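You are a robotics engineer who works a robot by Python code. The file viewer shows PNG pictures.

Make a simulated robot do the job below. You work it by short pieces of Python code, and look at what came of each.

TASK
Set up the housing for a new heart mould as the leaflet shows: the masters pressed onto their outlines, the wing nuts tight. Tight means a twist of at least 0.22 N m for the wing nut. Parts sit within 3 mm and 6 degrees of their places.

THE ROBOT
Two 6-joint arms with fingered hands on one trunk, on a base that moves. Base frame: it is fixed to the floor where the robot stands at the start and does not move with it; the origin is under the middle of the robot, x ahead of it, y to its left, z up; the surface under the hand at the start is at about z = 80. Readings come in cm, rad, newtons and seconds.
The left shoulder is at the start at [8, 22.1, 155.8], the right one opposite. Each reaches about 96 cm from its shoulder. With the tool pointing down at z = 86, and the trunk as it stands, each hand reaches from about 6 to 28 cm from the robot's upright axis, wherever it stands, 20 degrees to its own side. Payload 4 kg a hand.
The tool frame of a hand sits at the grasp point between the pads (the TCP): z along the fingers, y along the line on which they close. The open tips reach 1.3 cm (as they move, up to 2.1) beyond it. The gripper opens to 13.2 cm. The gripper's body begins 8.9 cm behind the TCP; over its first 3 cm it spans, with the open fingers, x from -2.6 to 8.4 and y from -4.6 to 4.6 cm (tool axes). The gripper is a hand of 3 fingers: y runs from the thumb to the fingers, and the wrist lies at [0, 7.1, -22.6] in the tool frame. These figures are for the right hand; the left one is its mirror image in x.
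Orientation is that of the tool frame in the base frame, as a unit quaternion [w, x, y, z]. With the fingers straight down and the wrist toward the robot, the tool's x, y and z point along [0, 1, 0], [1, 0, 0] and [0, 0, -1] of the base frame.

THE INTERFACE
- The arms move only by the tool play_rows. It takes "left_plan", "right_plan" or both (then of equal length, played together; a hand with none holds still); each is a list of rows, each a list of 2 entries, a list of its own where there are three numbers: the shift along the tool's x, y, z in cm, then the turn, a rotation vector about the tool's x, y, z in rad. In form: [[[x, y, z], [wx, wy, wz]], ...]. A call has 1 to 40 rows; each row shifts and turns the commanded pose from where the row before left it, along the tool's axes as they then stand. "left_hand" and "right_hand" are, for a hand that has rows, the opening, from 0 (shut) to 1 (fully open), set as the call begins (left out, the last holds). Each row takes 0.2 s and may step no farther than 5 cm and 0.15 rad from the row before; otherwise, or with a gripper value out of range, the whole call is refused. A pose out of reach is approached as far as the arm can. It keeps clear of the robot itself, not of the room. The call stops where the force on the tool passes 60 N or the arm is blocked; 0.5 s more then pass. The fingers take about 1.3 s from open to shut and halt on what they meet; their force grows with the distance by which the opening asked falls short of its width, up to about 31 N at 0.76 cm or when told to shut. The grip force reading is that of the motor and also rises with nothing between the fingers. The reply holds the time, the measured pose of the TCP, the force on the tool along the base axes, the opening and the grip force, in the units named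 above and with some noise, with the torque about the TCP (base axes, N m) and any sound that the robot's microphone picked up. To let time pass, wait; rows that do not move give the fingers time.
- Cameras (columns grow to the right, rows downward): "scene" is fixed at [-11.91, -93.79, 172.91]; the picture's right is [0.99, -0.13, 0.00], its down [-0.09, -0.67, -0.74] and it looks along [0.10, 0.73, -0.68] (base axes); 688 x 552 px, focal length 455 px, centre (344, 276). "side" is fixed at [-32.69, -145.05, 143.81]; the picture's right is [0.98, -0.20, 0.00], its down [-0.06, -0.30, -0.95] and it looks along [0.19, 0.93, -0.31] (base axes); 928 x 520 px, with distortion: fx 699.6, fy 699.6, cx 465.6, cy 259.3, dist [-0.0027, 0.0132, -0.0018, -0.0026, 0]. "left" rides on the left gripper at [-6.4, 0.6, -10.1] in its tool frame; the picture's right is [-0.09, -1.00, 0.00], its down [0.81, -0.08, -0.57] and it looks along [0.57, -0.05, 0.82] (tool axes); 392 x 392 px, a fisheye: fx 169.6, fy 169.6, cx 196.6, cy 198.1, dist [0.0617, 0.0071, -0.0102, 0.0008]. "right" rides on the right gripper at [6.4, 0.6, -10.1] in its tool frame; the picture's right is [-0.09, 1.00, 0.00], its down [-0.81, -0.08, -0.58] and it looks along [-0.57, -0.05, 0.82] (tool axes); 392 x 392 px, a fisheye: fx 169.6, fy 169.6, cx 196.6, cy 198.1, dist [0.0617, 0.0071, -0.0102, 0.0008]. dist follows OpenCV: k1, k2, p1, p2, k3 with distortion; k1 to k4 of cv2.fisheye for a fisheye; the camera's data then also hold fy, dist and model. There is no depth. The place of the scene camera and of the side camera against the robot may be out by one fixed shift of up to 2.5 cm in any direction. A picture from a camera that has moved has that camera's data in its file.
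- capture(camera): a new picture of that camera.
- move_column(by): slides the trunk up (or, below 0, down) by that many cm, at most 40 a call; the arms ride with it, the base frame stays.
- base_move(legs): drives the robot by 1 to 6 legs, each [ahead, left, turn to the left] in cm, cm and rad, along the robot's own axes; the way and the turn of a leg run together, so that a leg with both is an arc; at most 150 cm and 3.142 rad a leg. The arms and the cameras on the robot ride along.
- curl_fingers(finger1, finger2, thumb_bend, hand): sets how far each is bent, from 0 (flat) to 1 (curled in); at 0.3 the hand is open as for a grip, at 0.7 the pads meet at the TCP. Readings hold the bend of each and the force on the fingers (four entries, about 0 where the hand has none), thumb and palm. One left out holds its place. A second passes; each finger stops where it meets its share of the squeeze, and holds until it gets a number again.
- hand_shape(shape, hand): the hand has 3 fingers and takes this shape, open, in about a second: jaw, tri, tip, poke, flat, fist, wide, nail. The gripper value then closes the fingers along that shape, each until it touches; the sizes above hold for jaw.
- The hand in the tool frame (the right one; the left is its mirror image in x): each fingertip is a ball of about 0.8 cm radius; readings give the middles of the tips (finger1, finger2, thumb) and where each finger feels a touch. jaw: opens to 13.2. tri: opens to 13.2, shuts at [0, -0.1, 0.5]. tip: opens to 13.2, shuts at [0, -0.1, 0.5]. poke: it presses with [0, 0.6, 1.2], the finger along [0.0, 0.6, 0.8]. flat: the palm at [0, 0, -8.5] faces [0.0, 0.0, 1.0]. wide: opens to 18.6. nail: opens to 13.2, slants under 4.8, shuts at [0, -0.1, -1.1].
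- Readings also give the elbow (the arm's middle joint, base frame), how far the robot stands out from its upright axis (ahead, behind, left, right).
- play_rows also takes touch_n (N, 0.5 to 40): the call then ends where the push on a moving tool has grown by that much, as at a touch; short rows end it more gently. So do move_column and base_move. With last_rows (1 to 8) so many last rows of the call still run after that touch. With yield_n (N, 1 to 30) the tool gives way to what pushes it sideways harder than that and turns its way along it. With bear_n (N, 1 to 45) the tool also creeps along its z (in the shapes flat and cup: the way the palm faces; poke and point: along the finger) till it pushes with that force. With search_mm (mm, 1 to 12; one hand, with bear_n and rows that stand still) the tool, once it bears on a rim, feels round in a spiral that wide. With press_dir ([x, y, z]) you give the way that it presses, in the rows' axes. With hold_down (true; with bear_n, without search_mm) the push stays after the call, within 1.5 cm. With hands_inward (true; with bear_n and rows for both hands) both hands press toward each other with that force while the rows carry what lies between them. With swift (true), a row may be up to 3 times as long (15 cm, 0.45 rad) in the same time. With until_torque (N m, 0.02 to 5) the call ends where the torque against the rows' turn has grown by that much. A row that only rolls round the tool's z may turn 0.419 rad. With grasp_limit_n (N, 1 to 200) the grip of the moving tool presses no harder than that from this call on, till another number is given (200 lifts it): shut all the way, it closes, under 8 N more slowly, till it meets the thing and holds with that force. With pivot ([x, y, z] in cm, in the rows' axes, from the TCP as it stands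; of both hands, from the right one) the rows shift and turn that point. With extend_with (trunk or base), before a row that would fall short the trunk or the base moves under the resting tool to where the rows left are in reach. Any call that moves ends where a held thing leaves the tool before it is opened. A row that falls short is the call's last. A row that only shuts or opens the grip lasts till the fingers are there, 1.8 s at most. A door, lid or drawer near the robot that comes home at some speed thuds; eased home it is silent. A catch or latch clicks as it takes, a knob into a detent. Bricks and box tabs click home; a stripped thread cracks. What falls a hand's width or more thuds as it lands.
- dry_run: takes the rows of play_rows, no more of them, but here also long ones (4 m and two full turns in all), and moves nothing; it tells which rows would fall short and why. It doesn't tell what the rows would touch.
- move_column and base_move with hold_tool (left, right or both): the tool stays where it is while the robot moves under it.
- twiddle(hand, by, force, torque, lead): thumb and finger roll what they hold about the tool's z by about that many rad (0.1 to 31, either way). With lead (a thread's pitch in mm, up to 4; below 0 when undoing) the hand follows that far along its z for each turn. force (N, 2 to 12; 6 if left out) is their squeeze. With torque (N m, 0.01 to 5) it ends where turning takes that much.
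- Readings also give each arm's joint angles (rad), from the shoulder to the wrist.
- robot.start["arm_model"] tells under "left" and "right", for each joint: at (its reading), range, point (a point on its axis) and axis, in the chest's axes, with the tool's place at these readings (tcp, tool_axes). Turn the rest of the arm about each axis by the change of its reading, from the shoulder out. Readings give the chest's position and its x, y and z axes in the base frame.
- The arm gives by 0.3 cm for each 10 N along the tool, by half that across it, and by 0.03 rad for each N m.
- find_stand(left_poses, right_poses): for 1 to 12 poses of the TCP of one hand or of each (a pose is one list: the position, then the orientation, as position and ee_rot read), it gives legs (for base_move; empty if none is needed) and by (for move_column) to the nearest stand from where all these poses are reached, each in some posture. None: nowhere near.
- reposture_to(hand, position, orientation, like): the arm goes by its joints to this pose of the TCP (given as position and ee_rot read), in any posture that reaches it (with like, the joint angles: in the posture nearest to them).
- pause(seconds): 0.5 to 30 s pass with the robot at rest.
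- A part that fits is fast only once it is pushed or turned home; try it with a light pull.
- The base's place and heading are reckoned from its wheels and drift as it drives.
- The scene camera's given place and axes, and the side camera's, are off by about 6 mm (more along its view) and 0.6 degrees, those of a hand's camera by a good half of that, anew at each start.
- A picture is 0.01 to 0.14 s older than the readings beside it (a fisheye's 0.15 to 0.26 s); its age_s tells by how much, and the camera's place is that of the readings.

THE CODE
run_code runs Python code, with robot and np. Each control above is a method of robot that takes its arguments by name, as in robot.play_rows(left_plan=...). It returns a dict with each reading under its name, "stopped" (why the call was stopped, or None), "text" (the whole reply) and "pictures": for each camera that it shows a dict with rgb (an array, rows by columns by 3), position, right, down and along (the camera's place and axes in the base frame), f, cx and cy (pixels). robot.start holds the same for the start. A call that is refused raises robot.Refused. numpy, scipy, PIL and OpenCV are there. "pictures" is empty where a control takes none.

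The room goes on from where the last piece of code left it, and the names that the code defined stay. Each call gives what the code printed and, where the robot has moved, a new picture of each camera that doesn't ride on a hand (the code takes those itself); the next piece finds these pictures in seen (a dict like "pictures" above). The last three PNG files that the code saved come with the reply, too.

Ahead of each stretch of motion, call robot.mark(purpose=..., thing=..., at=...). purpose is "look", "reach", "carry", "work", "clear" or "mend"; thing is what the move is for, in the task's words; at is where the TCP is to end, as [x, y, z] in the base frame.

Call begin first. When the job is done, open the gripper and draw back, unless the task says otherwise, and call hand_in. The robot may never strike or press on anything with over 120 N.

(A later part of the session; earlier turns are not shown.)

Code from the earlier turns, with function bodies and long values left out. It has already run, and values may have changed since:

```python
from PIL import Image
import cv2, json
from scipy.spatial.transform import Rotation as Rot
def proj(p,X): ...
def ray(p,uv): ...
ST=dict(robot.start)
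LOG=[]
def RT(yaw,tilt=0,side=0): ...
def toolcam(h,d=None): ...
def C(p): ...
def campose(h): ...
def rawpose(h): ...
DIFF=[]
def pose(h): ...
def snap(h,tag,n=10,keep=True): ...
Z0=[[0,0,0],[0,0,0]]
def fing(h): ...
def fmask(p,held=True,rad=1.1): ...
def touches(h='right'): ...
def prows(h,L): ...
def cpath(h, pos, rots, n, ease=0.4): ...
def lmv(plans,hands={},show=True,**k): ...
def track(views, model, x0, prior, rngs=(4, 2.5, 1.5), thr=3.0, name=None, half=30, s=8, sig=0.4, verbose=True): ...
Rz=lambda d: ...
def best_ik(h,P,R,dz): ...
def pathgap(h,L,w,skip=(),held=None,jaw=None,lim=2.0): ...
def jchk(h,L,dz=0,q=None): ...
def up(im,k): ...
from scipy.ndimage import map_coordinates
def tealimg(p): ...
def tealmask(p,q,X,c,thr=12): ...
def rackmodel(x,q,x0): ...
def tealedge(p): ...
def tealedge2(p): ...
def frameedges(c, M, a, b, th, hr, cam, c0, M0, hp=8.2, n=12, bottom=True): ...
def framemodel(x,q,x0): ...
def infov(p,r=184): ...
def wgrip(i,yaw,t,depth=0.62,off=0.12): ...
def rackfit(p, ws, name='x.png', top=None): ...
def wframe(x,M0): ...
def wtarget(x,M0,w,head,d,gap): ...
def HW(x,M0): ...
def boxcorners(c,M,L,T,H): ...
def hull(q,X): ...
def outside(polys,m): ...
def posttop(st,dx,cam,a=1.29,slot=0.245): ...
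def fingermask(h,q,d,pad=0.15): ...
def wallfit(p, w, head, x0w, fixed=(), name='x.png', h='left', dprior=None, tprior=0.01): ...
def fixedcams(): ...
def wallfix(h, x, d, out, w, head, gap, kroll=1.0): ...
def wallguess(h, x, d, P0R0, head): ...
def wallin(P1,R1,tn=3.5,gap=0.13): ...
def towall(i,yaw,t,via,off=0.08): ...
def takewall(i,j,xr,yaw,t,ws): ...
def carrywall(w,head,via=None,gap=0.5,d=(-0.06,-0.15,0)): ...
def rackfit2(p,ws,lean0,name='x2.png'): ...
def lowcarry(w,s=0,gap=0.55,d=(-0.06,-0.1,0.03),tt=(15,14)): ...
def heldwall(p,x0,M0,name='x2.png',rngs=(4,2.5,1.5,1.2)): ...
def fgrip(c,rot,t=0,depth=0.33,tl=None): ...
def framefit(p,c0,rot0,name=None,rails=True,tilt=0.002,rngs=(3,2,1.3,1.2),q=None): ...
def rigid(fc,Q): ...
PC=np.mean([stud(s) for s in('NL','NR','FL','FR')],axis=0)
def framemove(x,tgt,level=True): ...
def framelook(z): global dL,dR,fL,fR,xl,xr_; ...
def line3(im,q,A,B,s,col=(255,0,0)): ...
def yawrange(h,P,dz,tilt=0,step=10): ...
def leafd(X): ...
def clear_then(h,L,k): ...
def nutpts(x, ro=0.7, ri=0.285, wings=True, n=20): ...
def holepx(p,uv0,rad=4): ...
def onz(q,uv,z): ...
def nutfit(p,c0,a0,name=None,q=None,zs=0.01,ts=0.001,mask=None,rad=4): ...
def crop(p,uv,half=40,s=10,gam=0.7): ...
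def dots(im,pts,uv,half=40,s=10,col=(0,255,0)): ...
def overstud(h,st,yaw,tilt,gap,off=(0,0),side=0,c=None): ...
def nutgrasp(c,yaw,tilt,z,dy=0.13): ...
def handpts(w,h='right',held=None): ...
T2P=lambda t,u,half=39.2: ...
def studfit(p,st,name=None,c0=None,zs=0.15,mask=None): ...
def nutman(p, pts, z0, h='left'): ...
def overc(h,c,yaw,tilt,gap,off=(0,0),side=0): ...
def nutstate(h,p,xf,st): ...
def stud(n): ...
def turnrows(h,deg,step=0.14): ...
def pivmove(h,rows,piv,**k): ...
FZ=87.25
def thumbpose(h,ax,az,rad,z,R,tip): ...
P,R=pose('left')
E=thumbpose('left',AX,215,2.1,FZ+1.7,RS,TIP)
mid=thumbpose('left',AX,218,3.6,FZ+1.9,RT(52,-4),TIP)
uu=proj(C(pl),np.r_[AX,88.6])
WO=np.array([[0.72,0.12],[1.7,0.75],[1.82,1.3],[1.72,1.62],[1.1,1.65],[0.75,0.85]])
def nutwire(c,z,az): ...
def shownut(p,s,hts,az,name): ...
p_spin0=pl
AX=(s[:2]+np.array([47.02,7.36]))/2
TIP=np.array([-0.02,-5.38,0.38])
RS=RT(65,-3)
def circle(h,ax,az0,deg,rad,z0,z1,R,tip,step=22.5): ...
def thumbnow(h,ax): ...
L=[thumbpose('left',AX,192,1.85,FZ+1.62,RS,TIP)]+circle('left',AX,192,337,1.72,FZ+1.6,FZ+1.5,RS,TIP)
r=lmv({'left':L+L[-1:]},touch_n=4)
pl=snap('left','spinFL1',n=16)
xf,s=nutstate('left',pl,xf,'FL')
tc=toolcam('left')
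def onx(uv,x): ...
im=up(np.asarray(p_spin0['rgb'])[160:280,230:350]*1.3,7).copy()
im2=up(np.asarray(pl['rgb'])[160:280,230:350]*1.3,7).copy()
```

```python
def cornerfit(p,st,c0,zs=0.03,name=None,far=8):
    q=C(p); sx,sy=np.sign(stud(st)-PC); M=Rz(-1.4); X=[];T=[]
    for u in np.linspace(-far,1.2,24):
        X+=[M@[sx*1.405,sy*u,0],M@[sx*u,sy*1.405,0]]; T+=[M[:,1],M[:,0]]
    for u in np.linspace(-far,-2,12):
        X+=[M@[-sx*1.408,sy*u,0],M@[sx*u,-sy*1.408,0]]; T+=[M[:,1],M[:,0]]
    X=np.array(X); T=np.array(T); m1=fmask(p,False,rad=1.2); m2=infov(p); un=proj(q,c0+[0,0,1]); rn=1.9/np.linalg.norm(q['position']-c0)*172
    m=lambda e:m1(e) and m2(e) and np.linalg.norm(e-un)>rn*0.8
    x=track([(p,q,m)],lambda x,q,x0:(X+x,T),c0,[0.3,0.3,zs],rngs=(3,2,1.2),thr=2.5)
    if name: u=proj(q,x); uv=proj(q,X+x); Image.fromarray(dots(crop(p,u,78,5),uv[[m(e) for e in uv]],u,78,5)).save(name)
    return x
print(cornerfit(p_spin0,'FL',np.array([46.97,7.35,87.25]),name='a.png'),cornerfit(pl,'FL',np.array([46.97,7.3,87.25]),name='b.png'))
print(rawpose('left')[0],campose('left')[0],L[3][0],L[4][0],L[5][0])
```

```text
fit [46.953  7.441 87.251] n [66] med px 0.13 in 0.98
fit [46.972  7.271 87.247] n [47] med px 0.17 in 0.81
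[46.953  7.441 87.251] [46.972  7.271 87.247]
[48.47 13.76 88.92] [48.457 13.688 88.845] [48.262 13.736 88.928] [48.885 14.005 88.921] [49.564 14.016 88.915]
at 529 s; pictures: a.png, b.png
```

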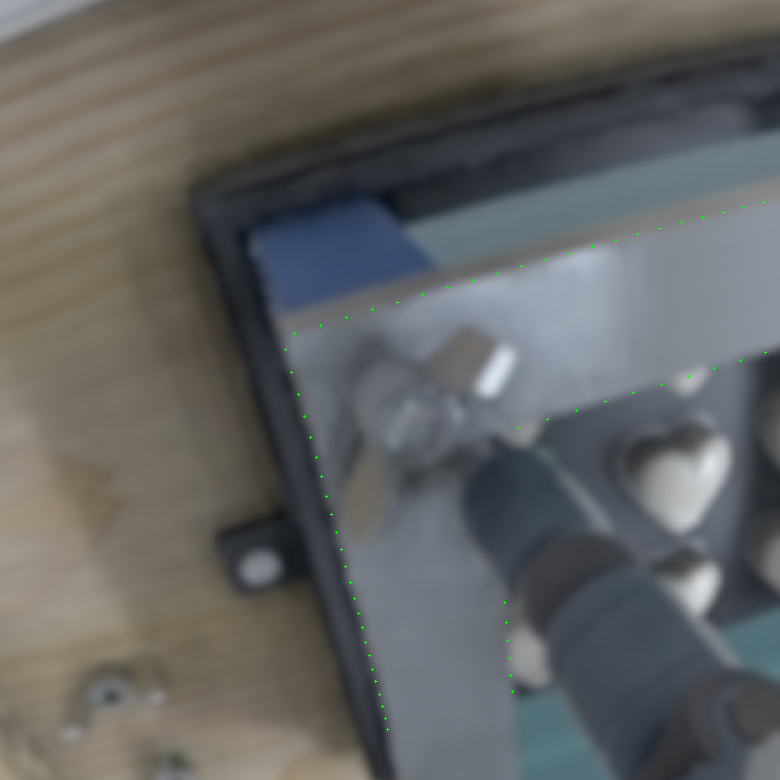

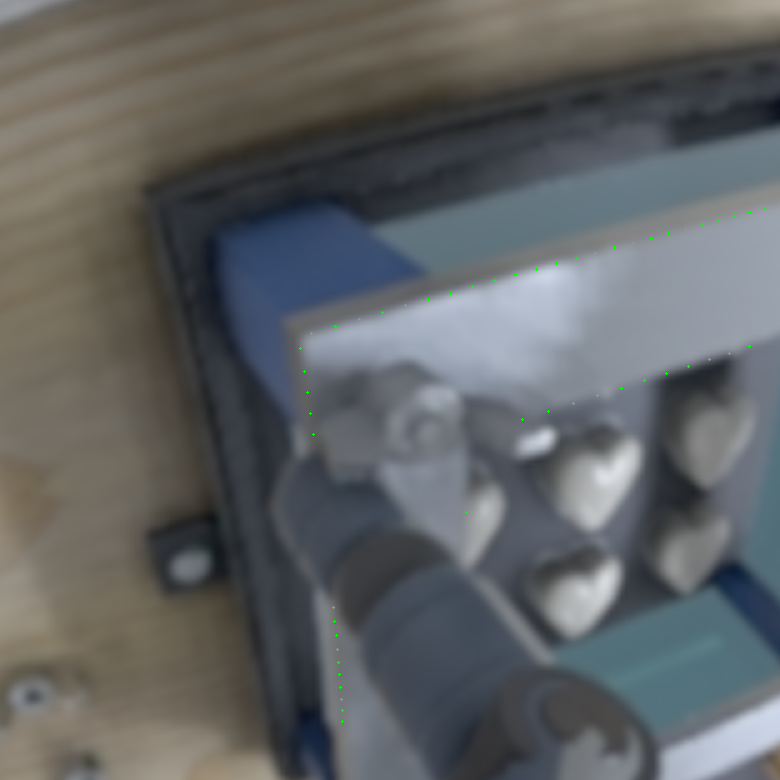

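```python
for l in LOG[-4:]: print(l['t'],l['left_bend'],l['left_width'],l['left_fingertips'],l['left_finger_force'])
for i in range(1,len(LOG)):
    l,k=LOG[i],LOG[i-1]
    for h in('left','right'):
        if l.get('stopped') and 'force' in l['stopped'] and l[h+'_finger_force']<0.5 and k[h+'_finger_force']<0.5 and abs(l[h+'_width']-k[h+'_width'])<0.3 and h in l['stopped']:
            print(l['t'],h,l[h+'_shape'],np.round(np.array(l[h+'_fingertips'])-k[h+'_fingertips'],2).tolist(),l[h+'_width'])
```

```text
521.2 [0.74, 0.73, 0.57] 0.45 [[-1.23, 1.08, -1.12], [1.25, 1.1, -1.13], [0.03, -1.09, -1.4]] 7.2
524.7 [0.73, 0.74, 0.57] 0.36 [[-1.23, 1.08, -1.12], [1.18, 0.88, -1.11], [-0.01, -1.05, -1.21]] 5.1
526.6 [0.43, 0.43, 0.44] 8.86 [[-1.21, 5.22, 0.46], [1.24, 5.32, 0.52], [-0.04, -5.4, 0.36]] 0.1
528.7 [0.43, 0.43, 0.43] 8.87 [[-1.21, 5.22, 0.46], [1.24, 5.32, 0.52], [0.06, -5.12, 0.52]] 0.1
15.3 right jaw [[0.0, 0.0, 0.0], [0.0, 0.08, 0.0], [0.0, 0.0, 0.0]] 3.36
28.8 right jaw [[0.0, 0.0, 0.0], [0.0, 0.0, 0.0], [0.0, 0.0, 0.0]] 3.33
48.7 right nail [[0.0, 0.0, 0.0], [0.0, 0.0, 0.0], [-0.08, 0.16, 0.06]] 3.53
80.1 right nail [[0.0, 0.0, 0.0], [0.0, 0.0, 0.0], [0.14, -0.06, 0.07]] 3.44
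138.2 right nail [[0.0, 0.0, 0.0], [0.0, 0.0, 0.0], [-0.02, 0.1, 0.04]] 3.42
161.8 right nail [[0.0, 0.0, 0.0], [0.0, 0.0, 0.0], [0.0, 0.0, 0.0]] 3.35
184.2 right nail [[0.0, 0.0, 0.0], [0.0, 0.0, 0.0], [0.0, 0.0, 0.0]] 3.44
210.5 right nail [[0.0, 0.0, 0.0], [0.0, 0.0, 0.0], [-0.15, 0.18, -0.1]] 3.32
234.5 right nail [[0.0, 0.0, 0.0], [0.0, 0.0, 0.0], [0.0, 0.0, 0.0]] 3.46
255.3 right nail [[0.0, 0.0, 0.0], [0.0, 0.0, 0.0], [0.0, 0.0, 0.0]] 3.33
307.3 right nail [[0.0, 0.0, 0.0], [0.0, 0.0, 0.0], [0.0, 0.0, 0.0]] 3.35
493.0 left jaw [[0.0, 0.0, 0.0], [0.0, 0.0, 0.0], [0.0, 0.0, 0.0]] 2.33
528.7 left nail [[0.0, 0.0, 0.0], [0.0, 0.0, 0.0], [0.1, 0.28, 0.16]] 8.87
at 529 s; pictures: none, as the robot has not moved
```

```python
AX=np.array([46.96,7.30]); TIP=np.array([0,-5.27,0.44]); CC=AX+0.08*np.array([np.cos(np.radians(65)),np.sin(np.radians(65))])
L=circle('left',CC,114,270,1.93,FZ+1.6,FZ+1.55,RS,TIP)
r=lmv({'left':L+L[-1:]*2},touch_n=6); fing('left'); print(thumbnow('left',AX))
pl=snap('left','spinFL2',n=16); s=cornerfit(pl,'FL',np.array([46.97,7.3,87.25])); shownut(pl,s,[0.45,0.2],thumbnow('left',AX)[0]-29,'b.png')
```

```text
t=533.4 stopped=None
 left [47.321 11.427 88.955 65.038 -3.007  0.005] F=[ 0.9 -1.8  0.4] T=[-0.02  0.02  0.  ] w=9.08 gf=0.0
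 ff [0.1, 0.0, 0.0, 0.0, 1.4, 0.1] tips [[-1.21, 5.22, 0.46], [1.24, 5.32, 0.52], [0.04, -5.41, 0.37]] ['left_touch: [-, -, [-0.08, -4.68, 0.15]]'] []
(np.float64(-158.54599133833003), np.float64(2.1098509957986002), np.float64(88.86894052387262))
fit [47.059  7.393 87.236] n [64] med px 0.16 in 0.91
at 533 s; pictures: scene, side, b.png
```

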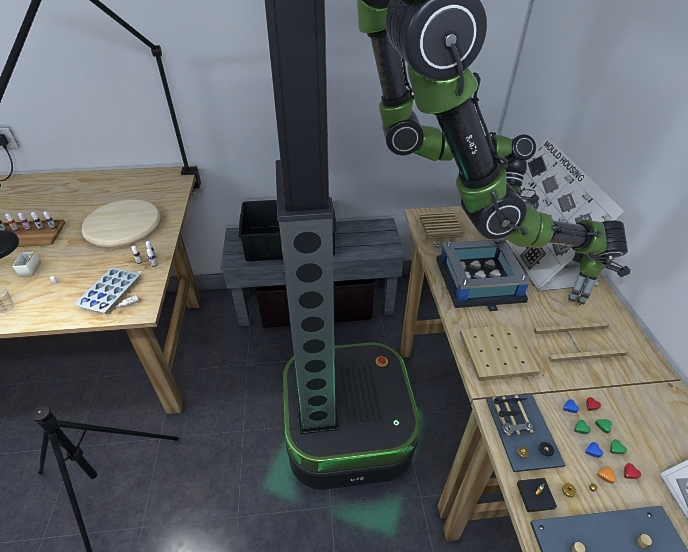

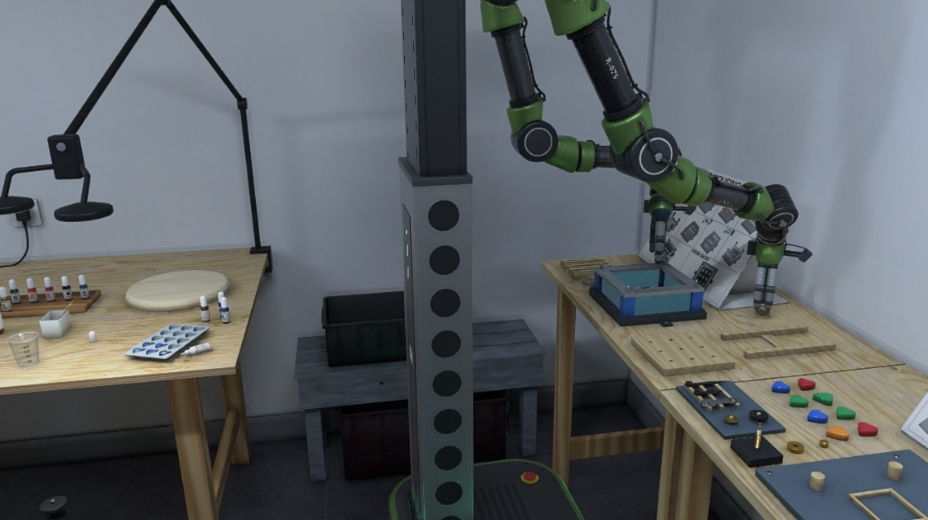

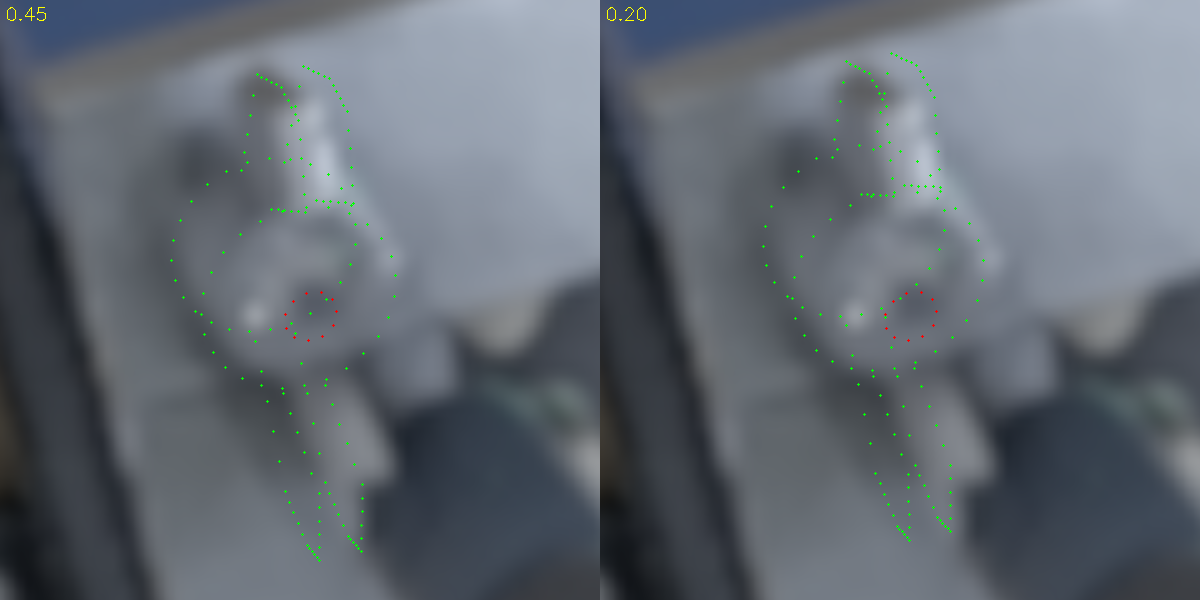

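```python
p_a=pl; s_a=s.copy(); TIP=np.array([0,-5.33,0.42]); AX=np.array([47.02,7.35]); CC=AX+0.08*np.array([np.cos(np.radians(65)),np.sin(np.radians(65))])
L=circle('left',CC,204,720,1.92,FZ+1.55,FZ+1.45,RS,TIP)
r=lmv({'left':L+L[-1:]*2},touch_n=6); fing('left'); print(thumbnow('left',AX))
pl=snap('left','spinFL3',n=16); s=cornerfit(pl,'FL',np.array([47.0,7.35,87.25])); shownut(pl,s,[0.2,0.0],thumbnow('left',AX)[0]-27,'b.png')
Image.fromarray(np.hstack([crop(p_a,proj(C(p_a),s_a+[0,0,1.3]),30),crop(pl,proj(C(pl),s+[0,0,1.3]),30)])).save('a.png')
```

```text
t=543.6 stopped=None
 left [47.509 11.501 88.849 65.054 -3.079  0.009] F=[ 0.1 -1.6 -0.1] T=[-0.01 -0.02  0.05] w=9.00 gf=0.0
 ff [0.1, 0.1, 0.1, 0.1, 2.1, 0.0] tips [[-1.21, 5.22, 0.46], [1.24, 5.32, 0.52], [0.04, -5.41, 0.37]] ['left_touch: [-, -, [0.26, -4.68, 0.23]]'] []
(np.float64(-157.82350115684088), np.float64(1.9812125468286064), np.float64(88.77002064922563))
fit [46.998  7.412 87.248] n [63] med px 0.16 in 0.94
at 544 s; pictures: scene, side, b.png, a.png
```

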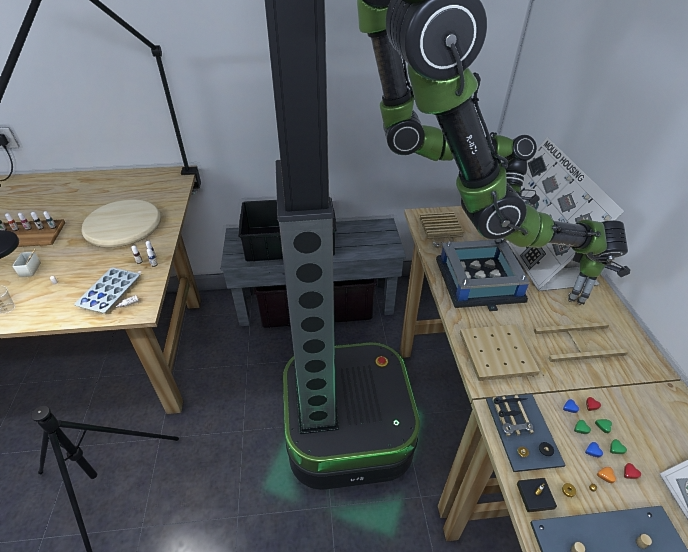

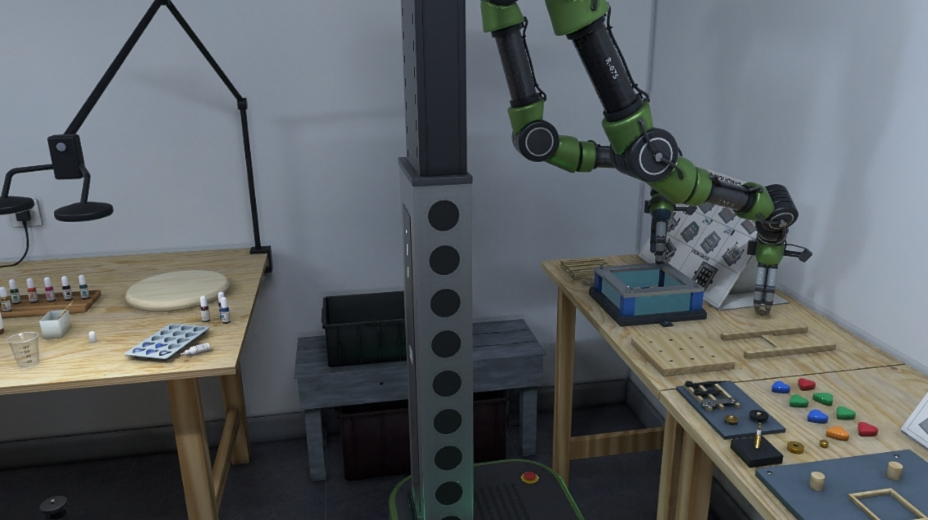

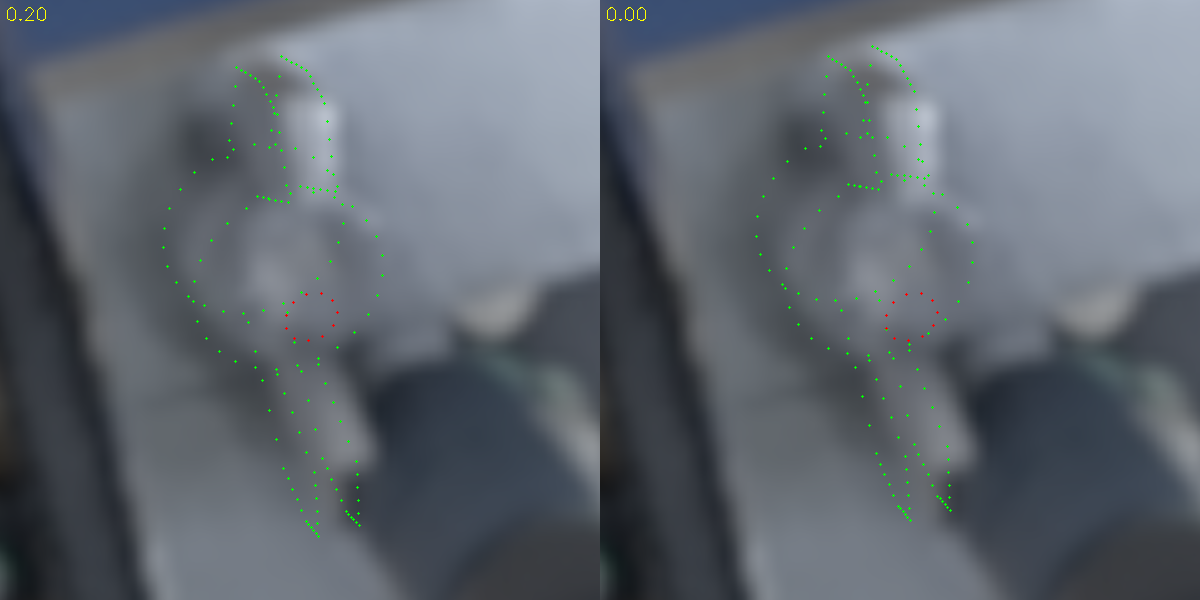

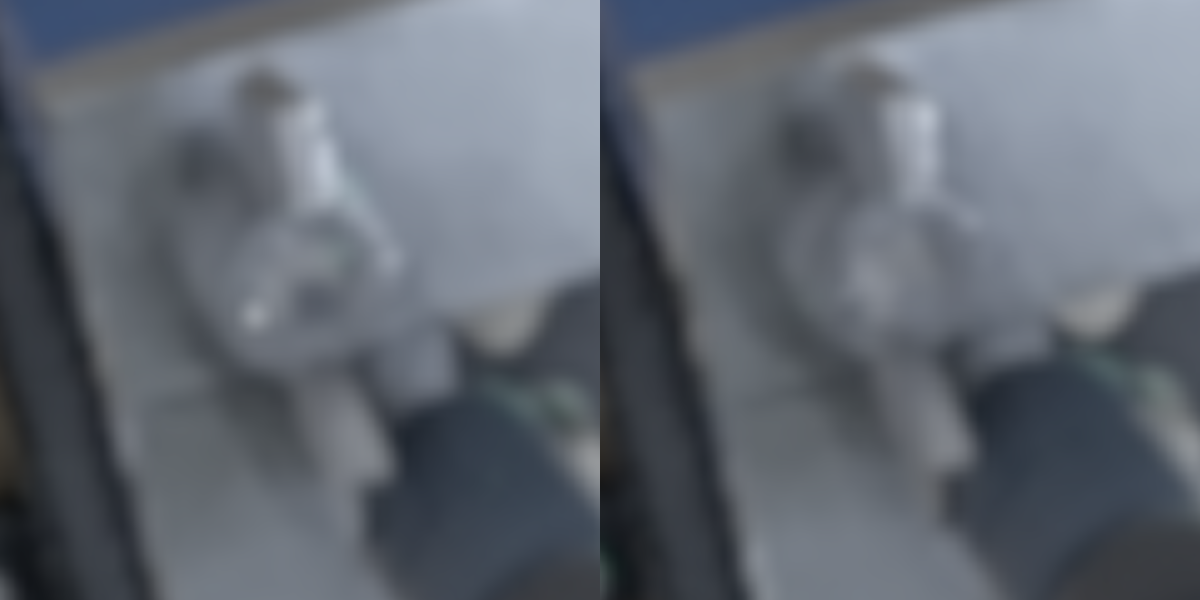

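```python
L=circle('left',CC,204,855,1.88,FZ+1.43,FZ+1.33,RS,TIP)
r=lmv({'left':L+L[-1:]*2},touch_n=5); fing('left'); print(thumbnow('left',AX))
pl=snap('left','spinFL4',n=16); s=cornerfit(pl,'FL',np.array([47.0,7.35,87.25])); shownut(pl,s,[0.15,0.0],thumbnow('left',AX)[0]-27,'b.png')
```

```text
t=549.1 stopped=stopped in row 16 (left hand): the force on the tool changed by as much as was asked; the commanded pose now lies on the row's line, as far along as the tool got
 left [48.419 10.747 88.869 65.452 -2.798 -0.086] F=[0.7 0.3 1. ] T=[-0.01 -0.02 -0.05] w=9.28 gf=0.0
 ff [0.0, 0.0, 0.0, 0.0, 0.0, 0.0] tips [[-1.21, 5.22, 0.46], [1.24, 5.32, 0.52], [0.01, -5.55, 0.5]] [] []
(np.float64(-119.02506038655392), np.float64(1.9021303418021012), np.float64(88.64042385154566))
fit [46.921  7.346 87.257] n [64] med px 0.13 in 0.95
at 549 s; pictures: scene, side, b.png
```

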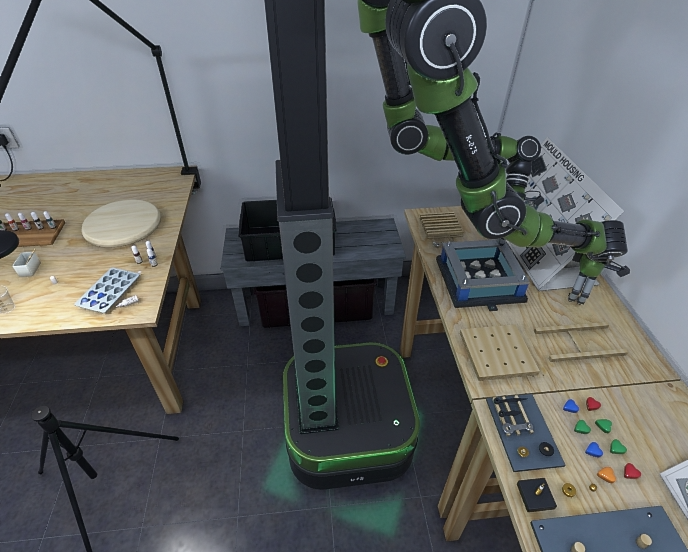

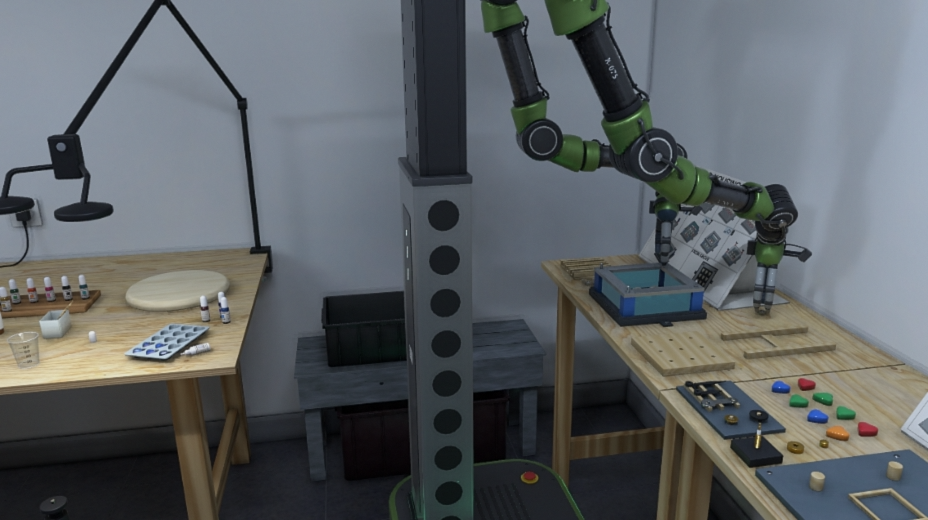

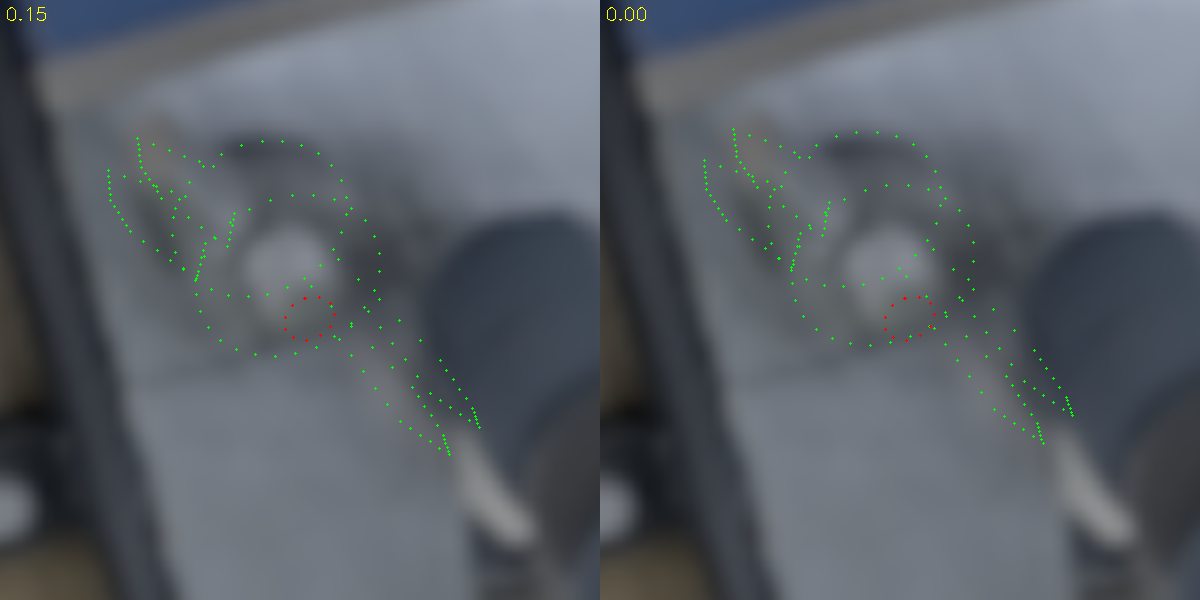

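```python
def twist(h,ax):
    P,R=pose(h); F=np.array(ST[h+'_contact_force']); T=np.array(ST[h+'_wrist_torque']); d=(P[:2]-ax[:2])/100; M=d[0]*F[1]-d[1]*F[0]+T[2]; s='twist by wrist %.3f'%M
    for k,t in enumerate(touches(h)):
        if t is not None: e=((P+R@t)[:2]-ax[:2])/100; s+=' | touch %d r=%.2f az=%.0f z=%.2f twist by F %.3f'%(k,100*np.linalg.norm(e),np.degrees(np.arctan2(e[1],e[0]))%360,(P+R@t)[2],e[0]*F[1]-e[1]*F[0])
    print(s,'|F|=%.1f'%np.linalg.norm(F),[l for l in ST['text'].split('\n') if 'mean' in l or 'heard' in l]); return M
AX=np.array([46.94,7.34]); TIP=np.array([0,-5.5,0.45])
L=[thumbpose('left',AX,a,rr,FZ+1.3,RS,TIP) for a,rr in((239,1.72),(233,1.66),(228,1.64),(223,1.64),(218,1.64),(213,1.64))]
r=lmv({'left':L+L[-1:]*3},touch_n=26); fing('left'); print(thumbnow('left',AX)); twist('left',AX)
pl=snap('left','tightFL1',n=12); s=cornerfit(pl,'FL',np.array([47.0,7.35,87.25])); twist('left',s); shownut(pl,s,[0.1,0.0],thumbnow('left',s)[0]-28,'b.png')
```

```text
t=551.1 stopped=None
 left [48.228 11.177 88.799 65.464 -2.64  -0.148] F=[ 4.1 -7.6  0.4] T=[-0.01  0.02  0.32] w=9.11 gf=0.0
 ff [0.0, 0.0, 0.0, 0.1, 7.6, 0.1] tips [[-1.21, 5.22, 0.46], [1.24, 5.32, 0.52], [-0.08, -5.51, 0.37]] ['left_touch: [-, -, [0.36, -4.99, 0.17]]'] []
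(np.float64(-127.37717597265897), np.float64(1.5345816418622553), np.float64(88.68312726612587))
twist by wrist 0.065 | touch 2 r=1.24 az=207 z=88.86 twist by F 0.107 |F|=8.6 ['left_mean force: [4.39, -6.71, -0.75]', 'right_mean force: [0.03, 0.02, 0.06]']
fit [46.888  7.347 87.264] n [65] med px 0.15 in 0.97
twist by wrist 0.061 | touch 2 r=1.20 az=208 z=88.86 twist by F 0.104 |F|=8.6 ['left_mean force: [4.39, -6.71, -0.75]', 'right_mean force: [0.03, 0.02, 0.06]']
at 551 s; pictures: scene, side, b.png
```

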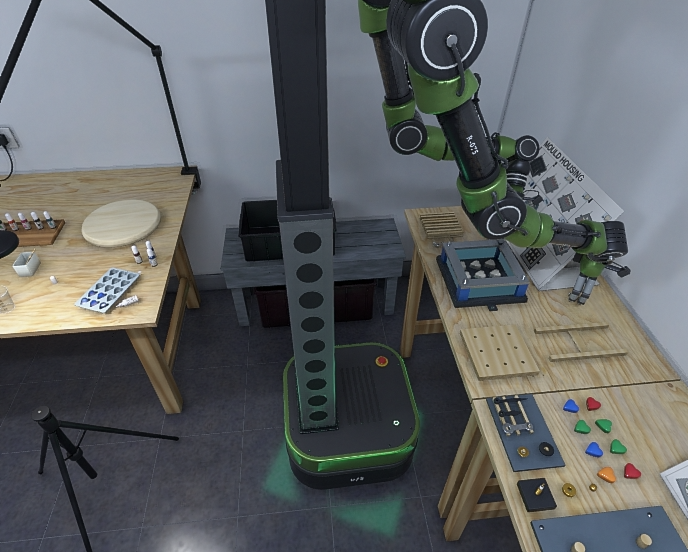

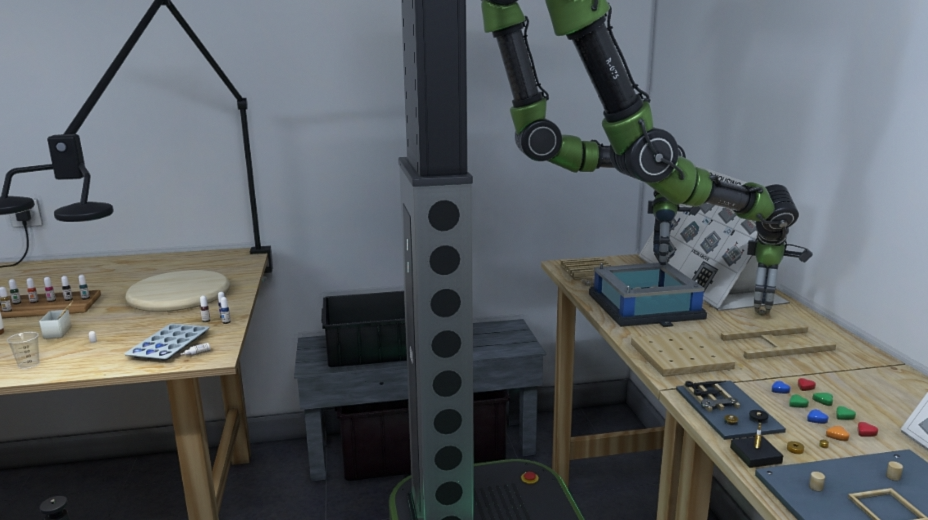

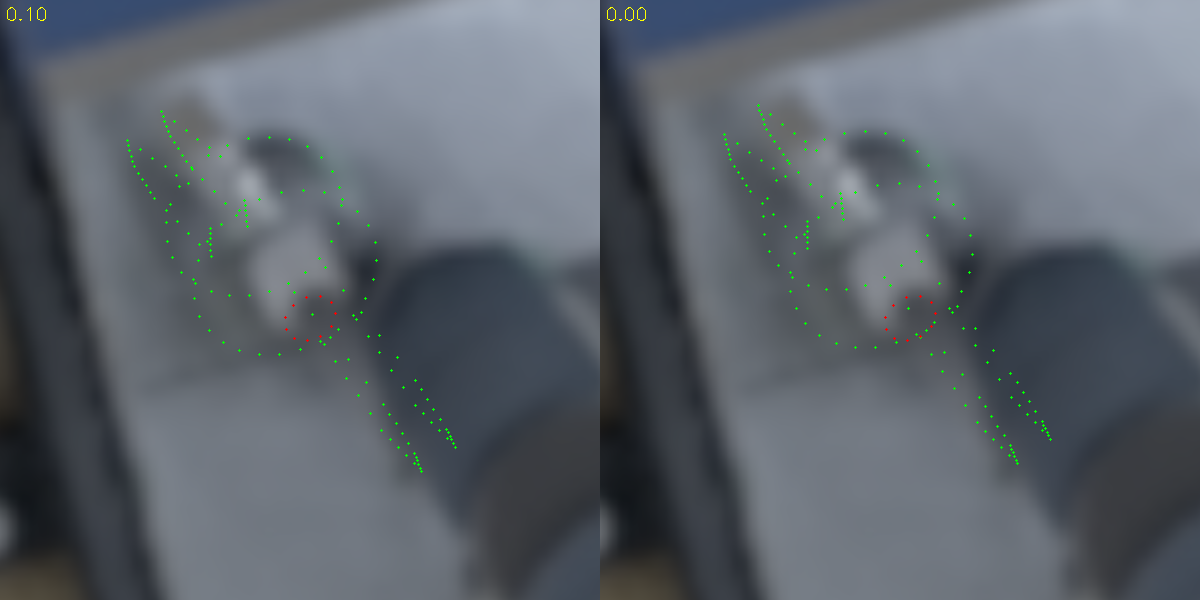

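```python
def rel(L,start):
    P,R=start; rows=[]
    for P2,R2 in L: rows.append([(R.T@(P2-P)).tolist(),Rot.from_matrix(R.T@R2).as_rotvec().tolist()]); P,R=P2,R2
    return rows
CMD=L[-1]
L=[thumbpose('left',AX,a,rr,FZ+1.3,RS,TIP) for a,rr in zip(np.linspace(208,178,7),np.linspace(1.7,1.85,7))]
r=lmv({'left':rel(L+L[-1:]*3,CMD)},touch_n=20); CMD=L[-1]; fing('left'); print(thumbnow('left',AX))
pl=snap('left','tightFL2',n=12); s=cornerfit(pl,'FL',np.array([47.0,7.35,87.25])); twist('left',s); shownut(pl,s,[0.1,0.0],thumbnow('left',s)[0]-28,'b.png')
```

```text
t=553.7 stopped=None
 left [47.84  12.022 88.754 65.569 -2.668 -0.149] F=[  3.6 -11.6  -0.2] T=[0.02 0.01 0.38] w=8.98 gf=0.0
 ff [0.1, 0.0, 0.0, 0.0, 11.3, 0.1] tips [[-1.21, 5.22, 0.46], [1.24, 5.32, 0.52], [-0.08, -5.51, 0.37]] ['left_touch: [-, -, [0.13, -4.91, 0.25]]'] []
(np.float64(-163.87938273944656), np.float64(1.3639861992799602), np.float64(88.64111671951304))
fit [47.004  7.523 87.243] n [60] med px 0.16 in 0.9
twist by wrist 0.121 | touch 2 r=1.32 az=177 z=88.73 twist by F 0.150 |F|=12.1 ['left_mean force: [4.23, -11.52, -0.35]', 'right_mean force: [-0.06, -0.49, 0.31]']
at 554 s; pictures: scene, side, b.png
```

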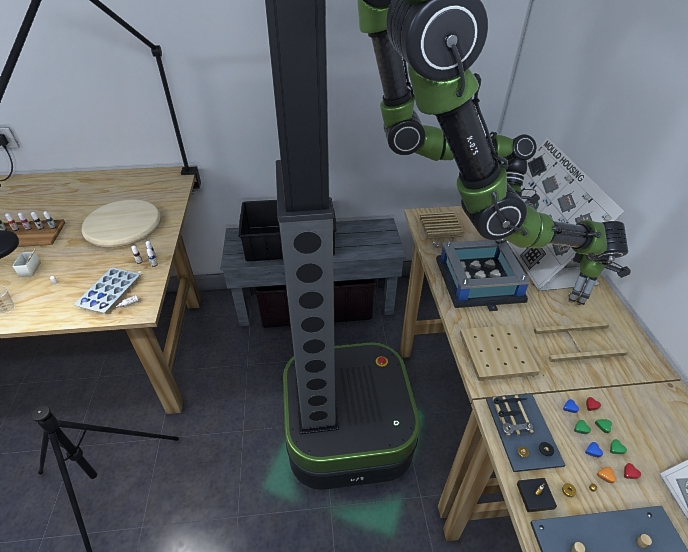

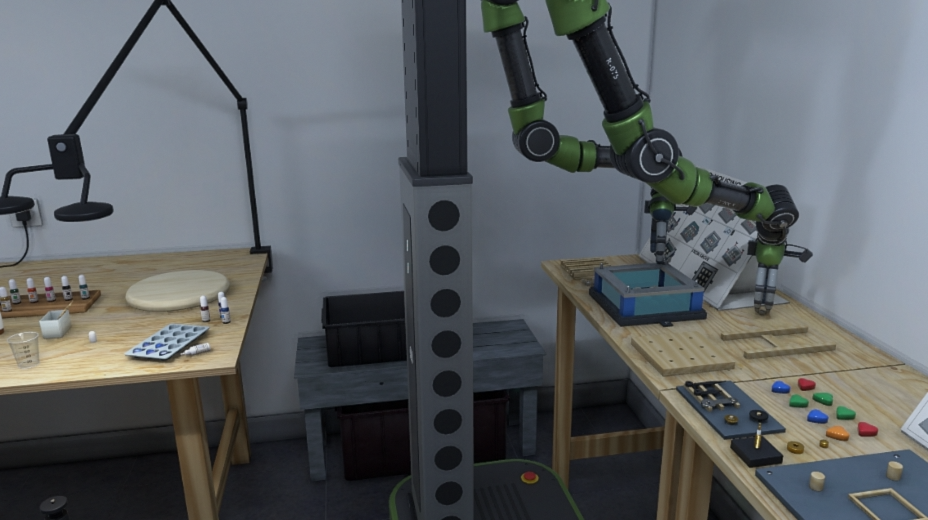

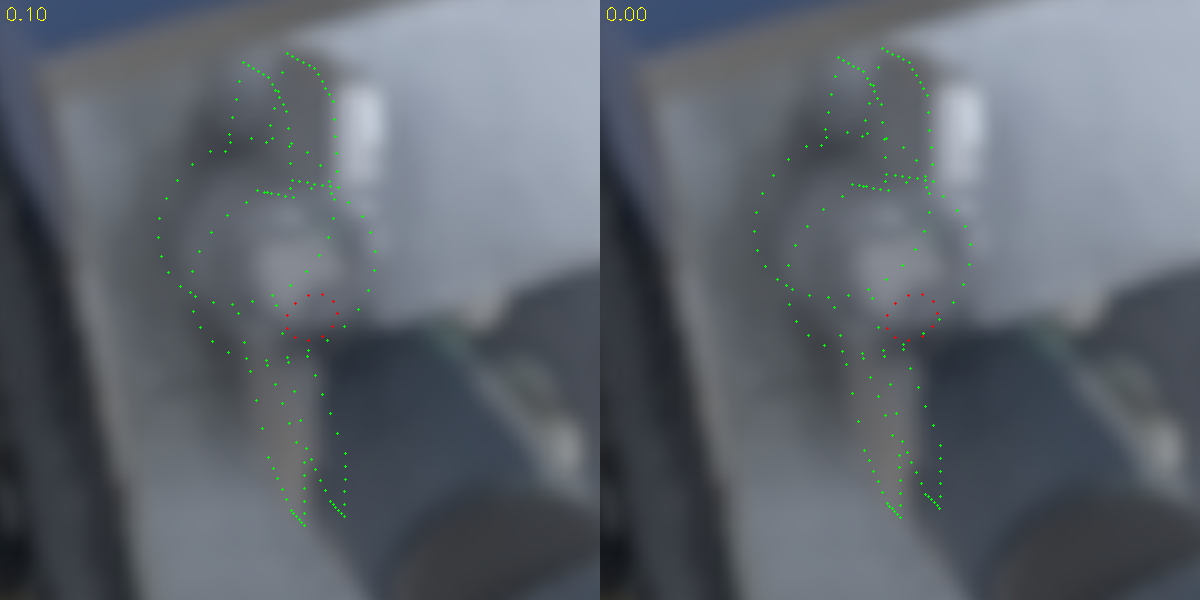

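```python
U=lambda a:np.array([np.cos(np.radians(a)),np.sin(np.radians(a))])
def meanF(h):
    l=[l for l in ST['text'].split('\n') if l.startswith(h+'_mean force')]
    return np.array(eval(l[0].split(':',1)[1])) if l else np.array(ST[h+'_contact_force'])
def pushrows(h,ax,phi0,deg,M0,slope,n,rc=1.5,c=0.022,mu=0.7,still=3):
    P,R=pose(h); r0=(P+R@np.array(ST[h+'_fingertips'][2]))[:2]-ax[:2]; F0=meanF(h)[:2]; out=[]; prev=np.zeros(2)
    def want(t):
        ph=phi0-deg*t; N=(M0+slope*deg*t)/rc*100; return rc*U(ph)+0.78*U(ph+90)-c*N*(U(ph+90)-mu*U(ph))
    e0=(r0-c*F0)-want(0)
    for i in range(1,n+1):
        t=i/n; D=want(t)+e0*max(0,1-2.0*t)-(r0-c*F0); out.append([(R.T@np.r_[D-prev,0]).tolist(),[0,0,0]]); prev=D
    print('start off by',e0); return out+[Z0]*still
def wingaz(p,s,az0,hh=0.0):
    # the bright wing tops, searched for on their circle
    q=C(p); g=np.asarray(p['rgb'],float).mean(2); A=np.arange(az0-25,az0+25,0.5); sc_=[]
    for a in A:
        X=np.array([[r,v,1.62] for r in(1.2,1.4,1.6) for v in(0,0.3,-0.3)])@Rz(a).T+s+[0,0,hh]; uv=proj(q,X); I=map_coordinates(g,[uv[:,1],uv[:,0]],order=3).reshape(3,3); sc_.append((I[:,0]-I[:,1:].mean(1)).mean())
    return A[np.argmax(sc_)],max(sc_)
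print(wingaz(pl,s,345),wingaz(pl,s,165))
rows=pushrows('left',s,166,60,0.13,0.0014,10)
r=lmv({'left':rows},touch_n=24); fing('left')
pl=snap('left','tightFL3',n=12); s=cornerfit(pl,'FL',np.array([47.0,7.35,87.25])); print(thumbnow('left',s)); twist('left',s); shownut(pl,s,[0.1,0.0],thumbnow('left',s)[0]-28,'b.png')
```

```text
(np.float64(338.5), np.float64(76.13727224007489)) (np.float64(165.0), np.float64(18.47575683484224))
start off by [ 0.26  -0.132]
t=556.5 stopped=None
 left [48.249 14.361 88.657 64.757 -2.724 -0.033] F=[0.5 2.9 0.2] T=[-0.03  0.   -0.06] w=8.91 gf=0.1
 ff [0.1, 0.0, 0.0, 0.0, 2.2, 0.1] tips [[-1.21, 5.22, 0.46], [1.24, 5.32, 0.52], [0.0, -5.46, 0.4]] ['left_touch: [-, -, [-0.21, -6.3, -0.04]]'] []
fit [47.046  7.269 87.244] n [48] med px 0.14 in 0.92
(np.float64(117.83756358590561), np.float64(2.421468737638293), np.float64(88.51727762308992))
twist by wrist -0.061 | touch 2 r=1.84 az=135 z=89.00 twist by F -0.044 |F|=2.9 ['left_mean force: [-0.42, 1.21, 0.29]', 'right_mean force: [-0.13, 0.31, 0.14]']
at 557 s; pictures: scene, side, b.png
```

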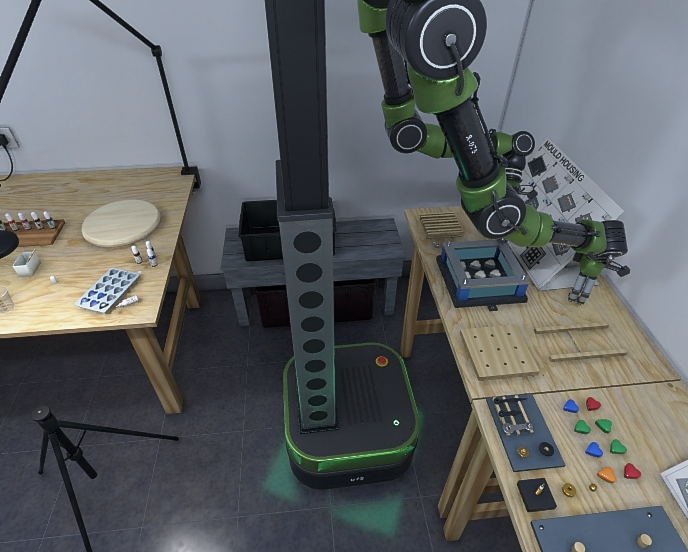

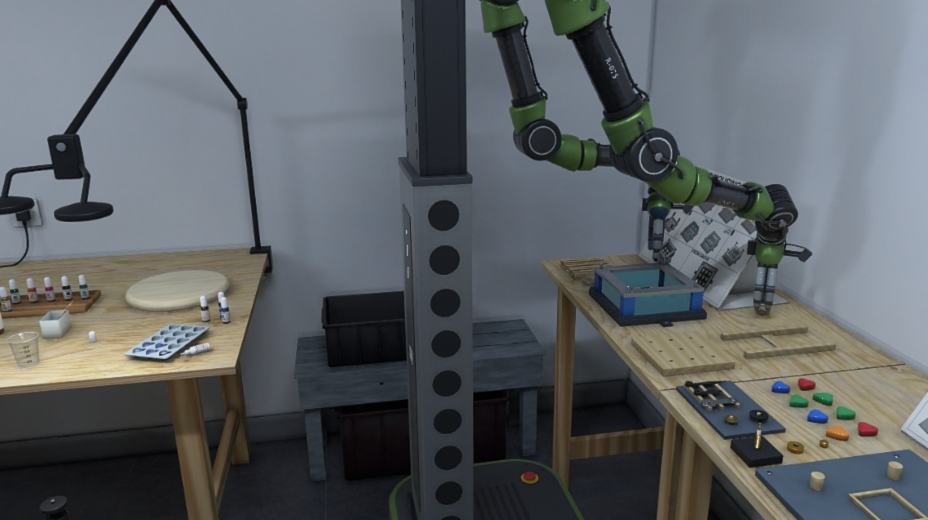

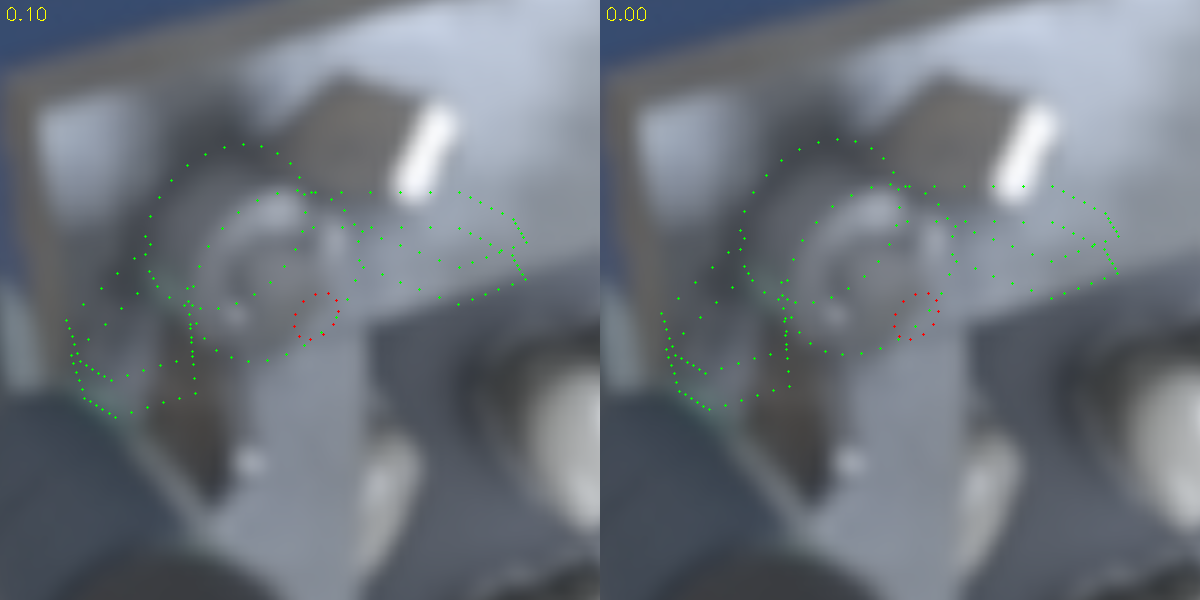

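```python
print(wingaz(pl,s,318))
WA=wingaz(pl,s,318)[0]-180; AX=np.array([47.0,7.33]); PV=np.array([0.6,-0.03,-1.13])
def couple(ax,yaw,z,tilt=2): R=RT(yaw,tilt); return np.r_[ax[:2],z]-R@PV,R
YC=min(151,WA+14); E=couple(AX,YC,FZ+3.2); P,R=pose('left'); print(WA,YC,E[0])
L=cpath('left',[(0.15,P+[0,0.2,0.8]),(0.55,np.r_[(P[:2]+E[0][:2])/2,90.0]),(1,E[0])],[(0.08,R),(1,E[1])],14,ease=0.2)
ok=jchk('left',L+[couple(AX,YC,FZ+1.25)]); jchk('left',[couple(AX,y,FZ+1.25) for y in range(int(YC),10,-10)],q=best_ik('left',*E,0)[1]); print(pathgap('left',L[3:],1.9,skip=('rodFL',)),max(np.linalg.norm(r_[1]) for r_ in prows('left',L)))
robot.mark(purpose='work',thing='wing nut',at=[float(v) for v in couple(AX,YC,FZ+1.25)[0]])
if ok:
    r=lmv({'left':L+L[-1:]*2},{'left':1.9/13.2}); fing('left')
    pl=snap('left','cplFL0',n=12); s=cornerfit(pl,'FL',np.array([47.0,7.35,87.25])); shownut(pl,s,[0.1,0.0],WA,'b.png')
```

```text
(np.float64(320.5), np.float64(120.82524121268348))
140.5 151 [47.23   7.888 89.322]
left n 15 bad [] margins [1.546 1.082 0.938 2.138 0.206 0.095] end [-0.322 -0.062  1.558  0.152 -0.85   2.896] dq 0.16
left n 15 bad [14] margins [1.546 1.09  1.008 2.195 0.008 0.106] end [-0.304  0.281  1.133  0.329 -1.999  0.543] dq 0.26
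{} 0.1300550459315369
t=559.9 stopped=None
 left [ 47.244   7.848  89.379 151.014   1.797   0.19 ] F=[-0.3  0.1 -0.2] T=[ 0.01  0.   -0.01] w=1.79 gf=0.2
 ff [0.0, 0.0, 0.0, 0.1, 0.0, 0.1] tips [[-1.2, 1.79, -0.9], [1.25, 1.86, -0.99], [0.04, -1.84, -1.2]] [] []
fit [47.165  7.345 87.242] n [23] med px 0.28 in 0.78
at 560 s; pictures: scene, side, b.png
```

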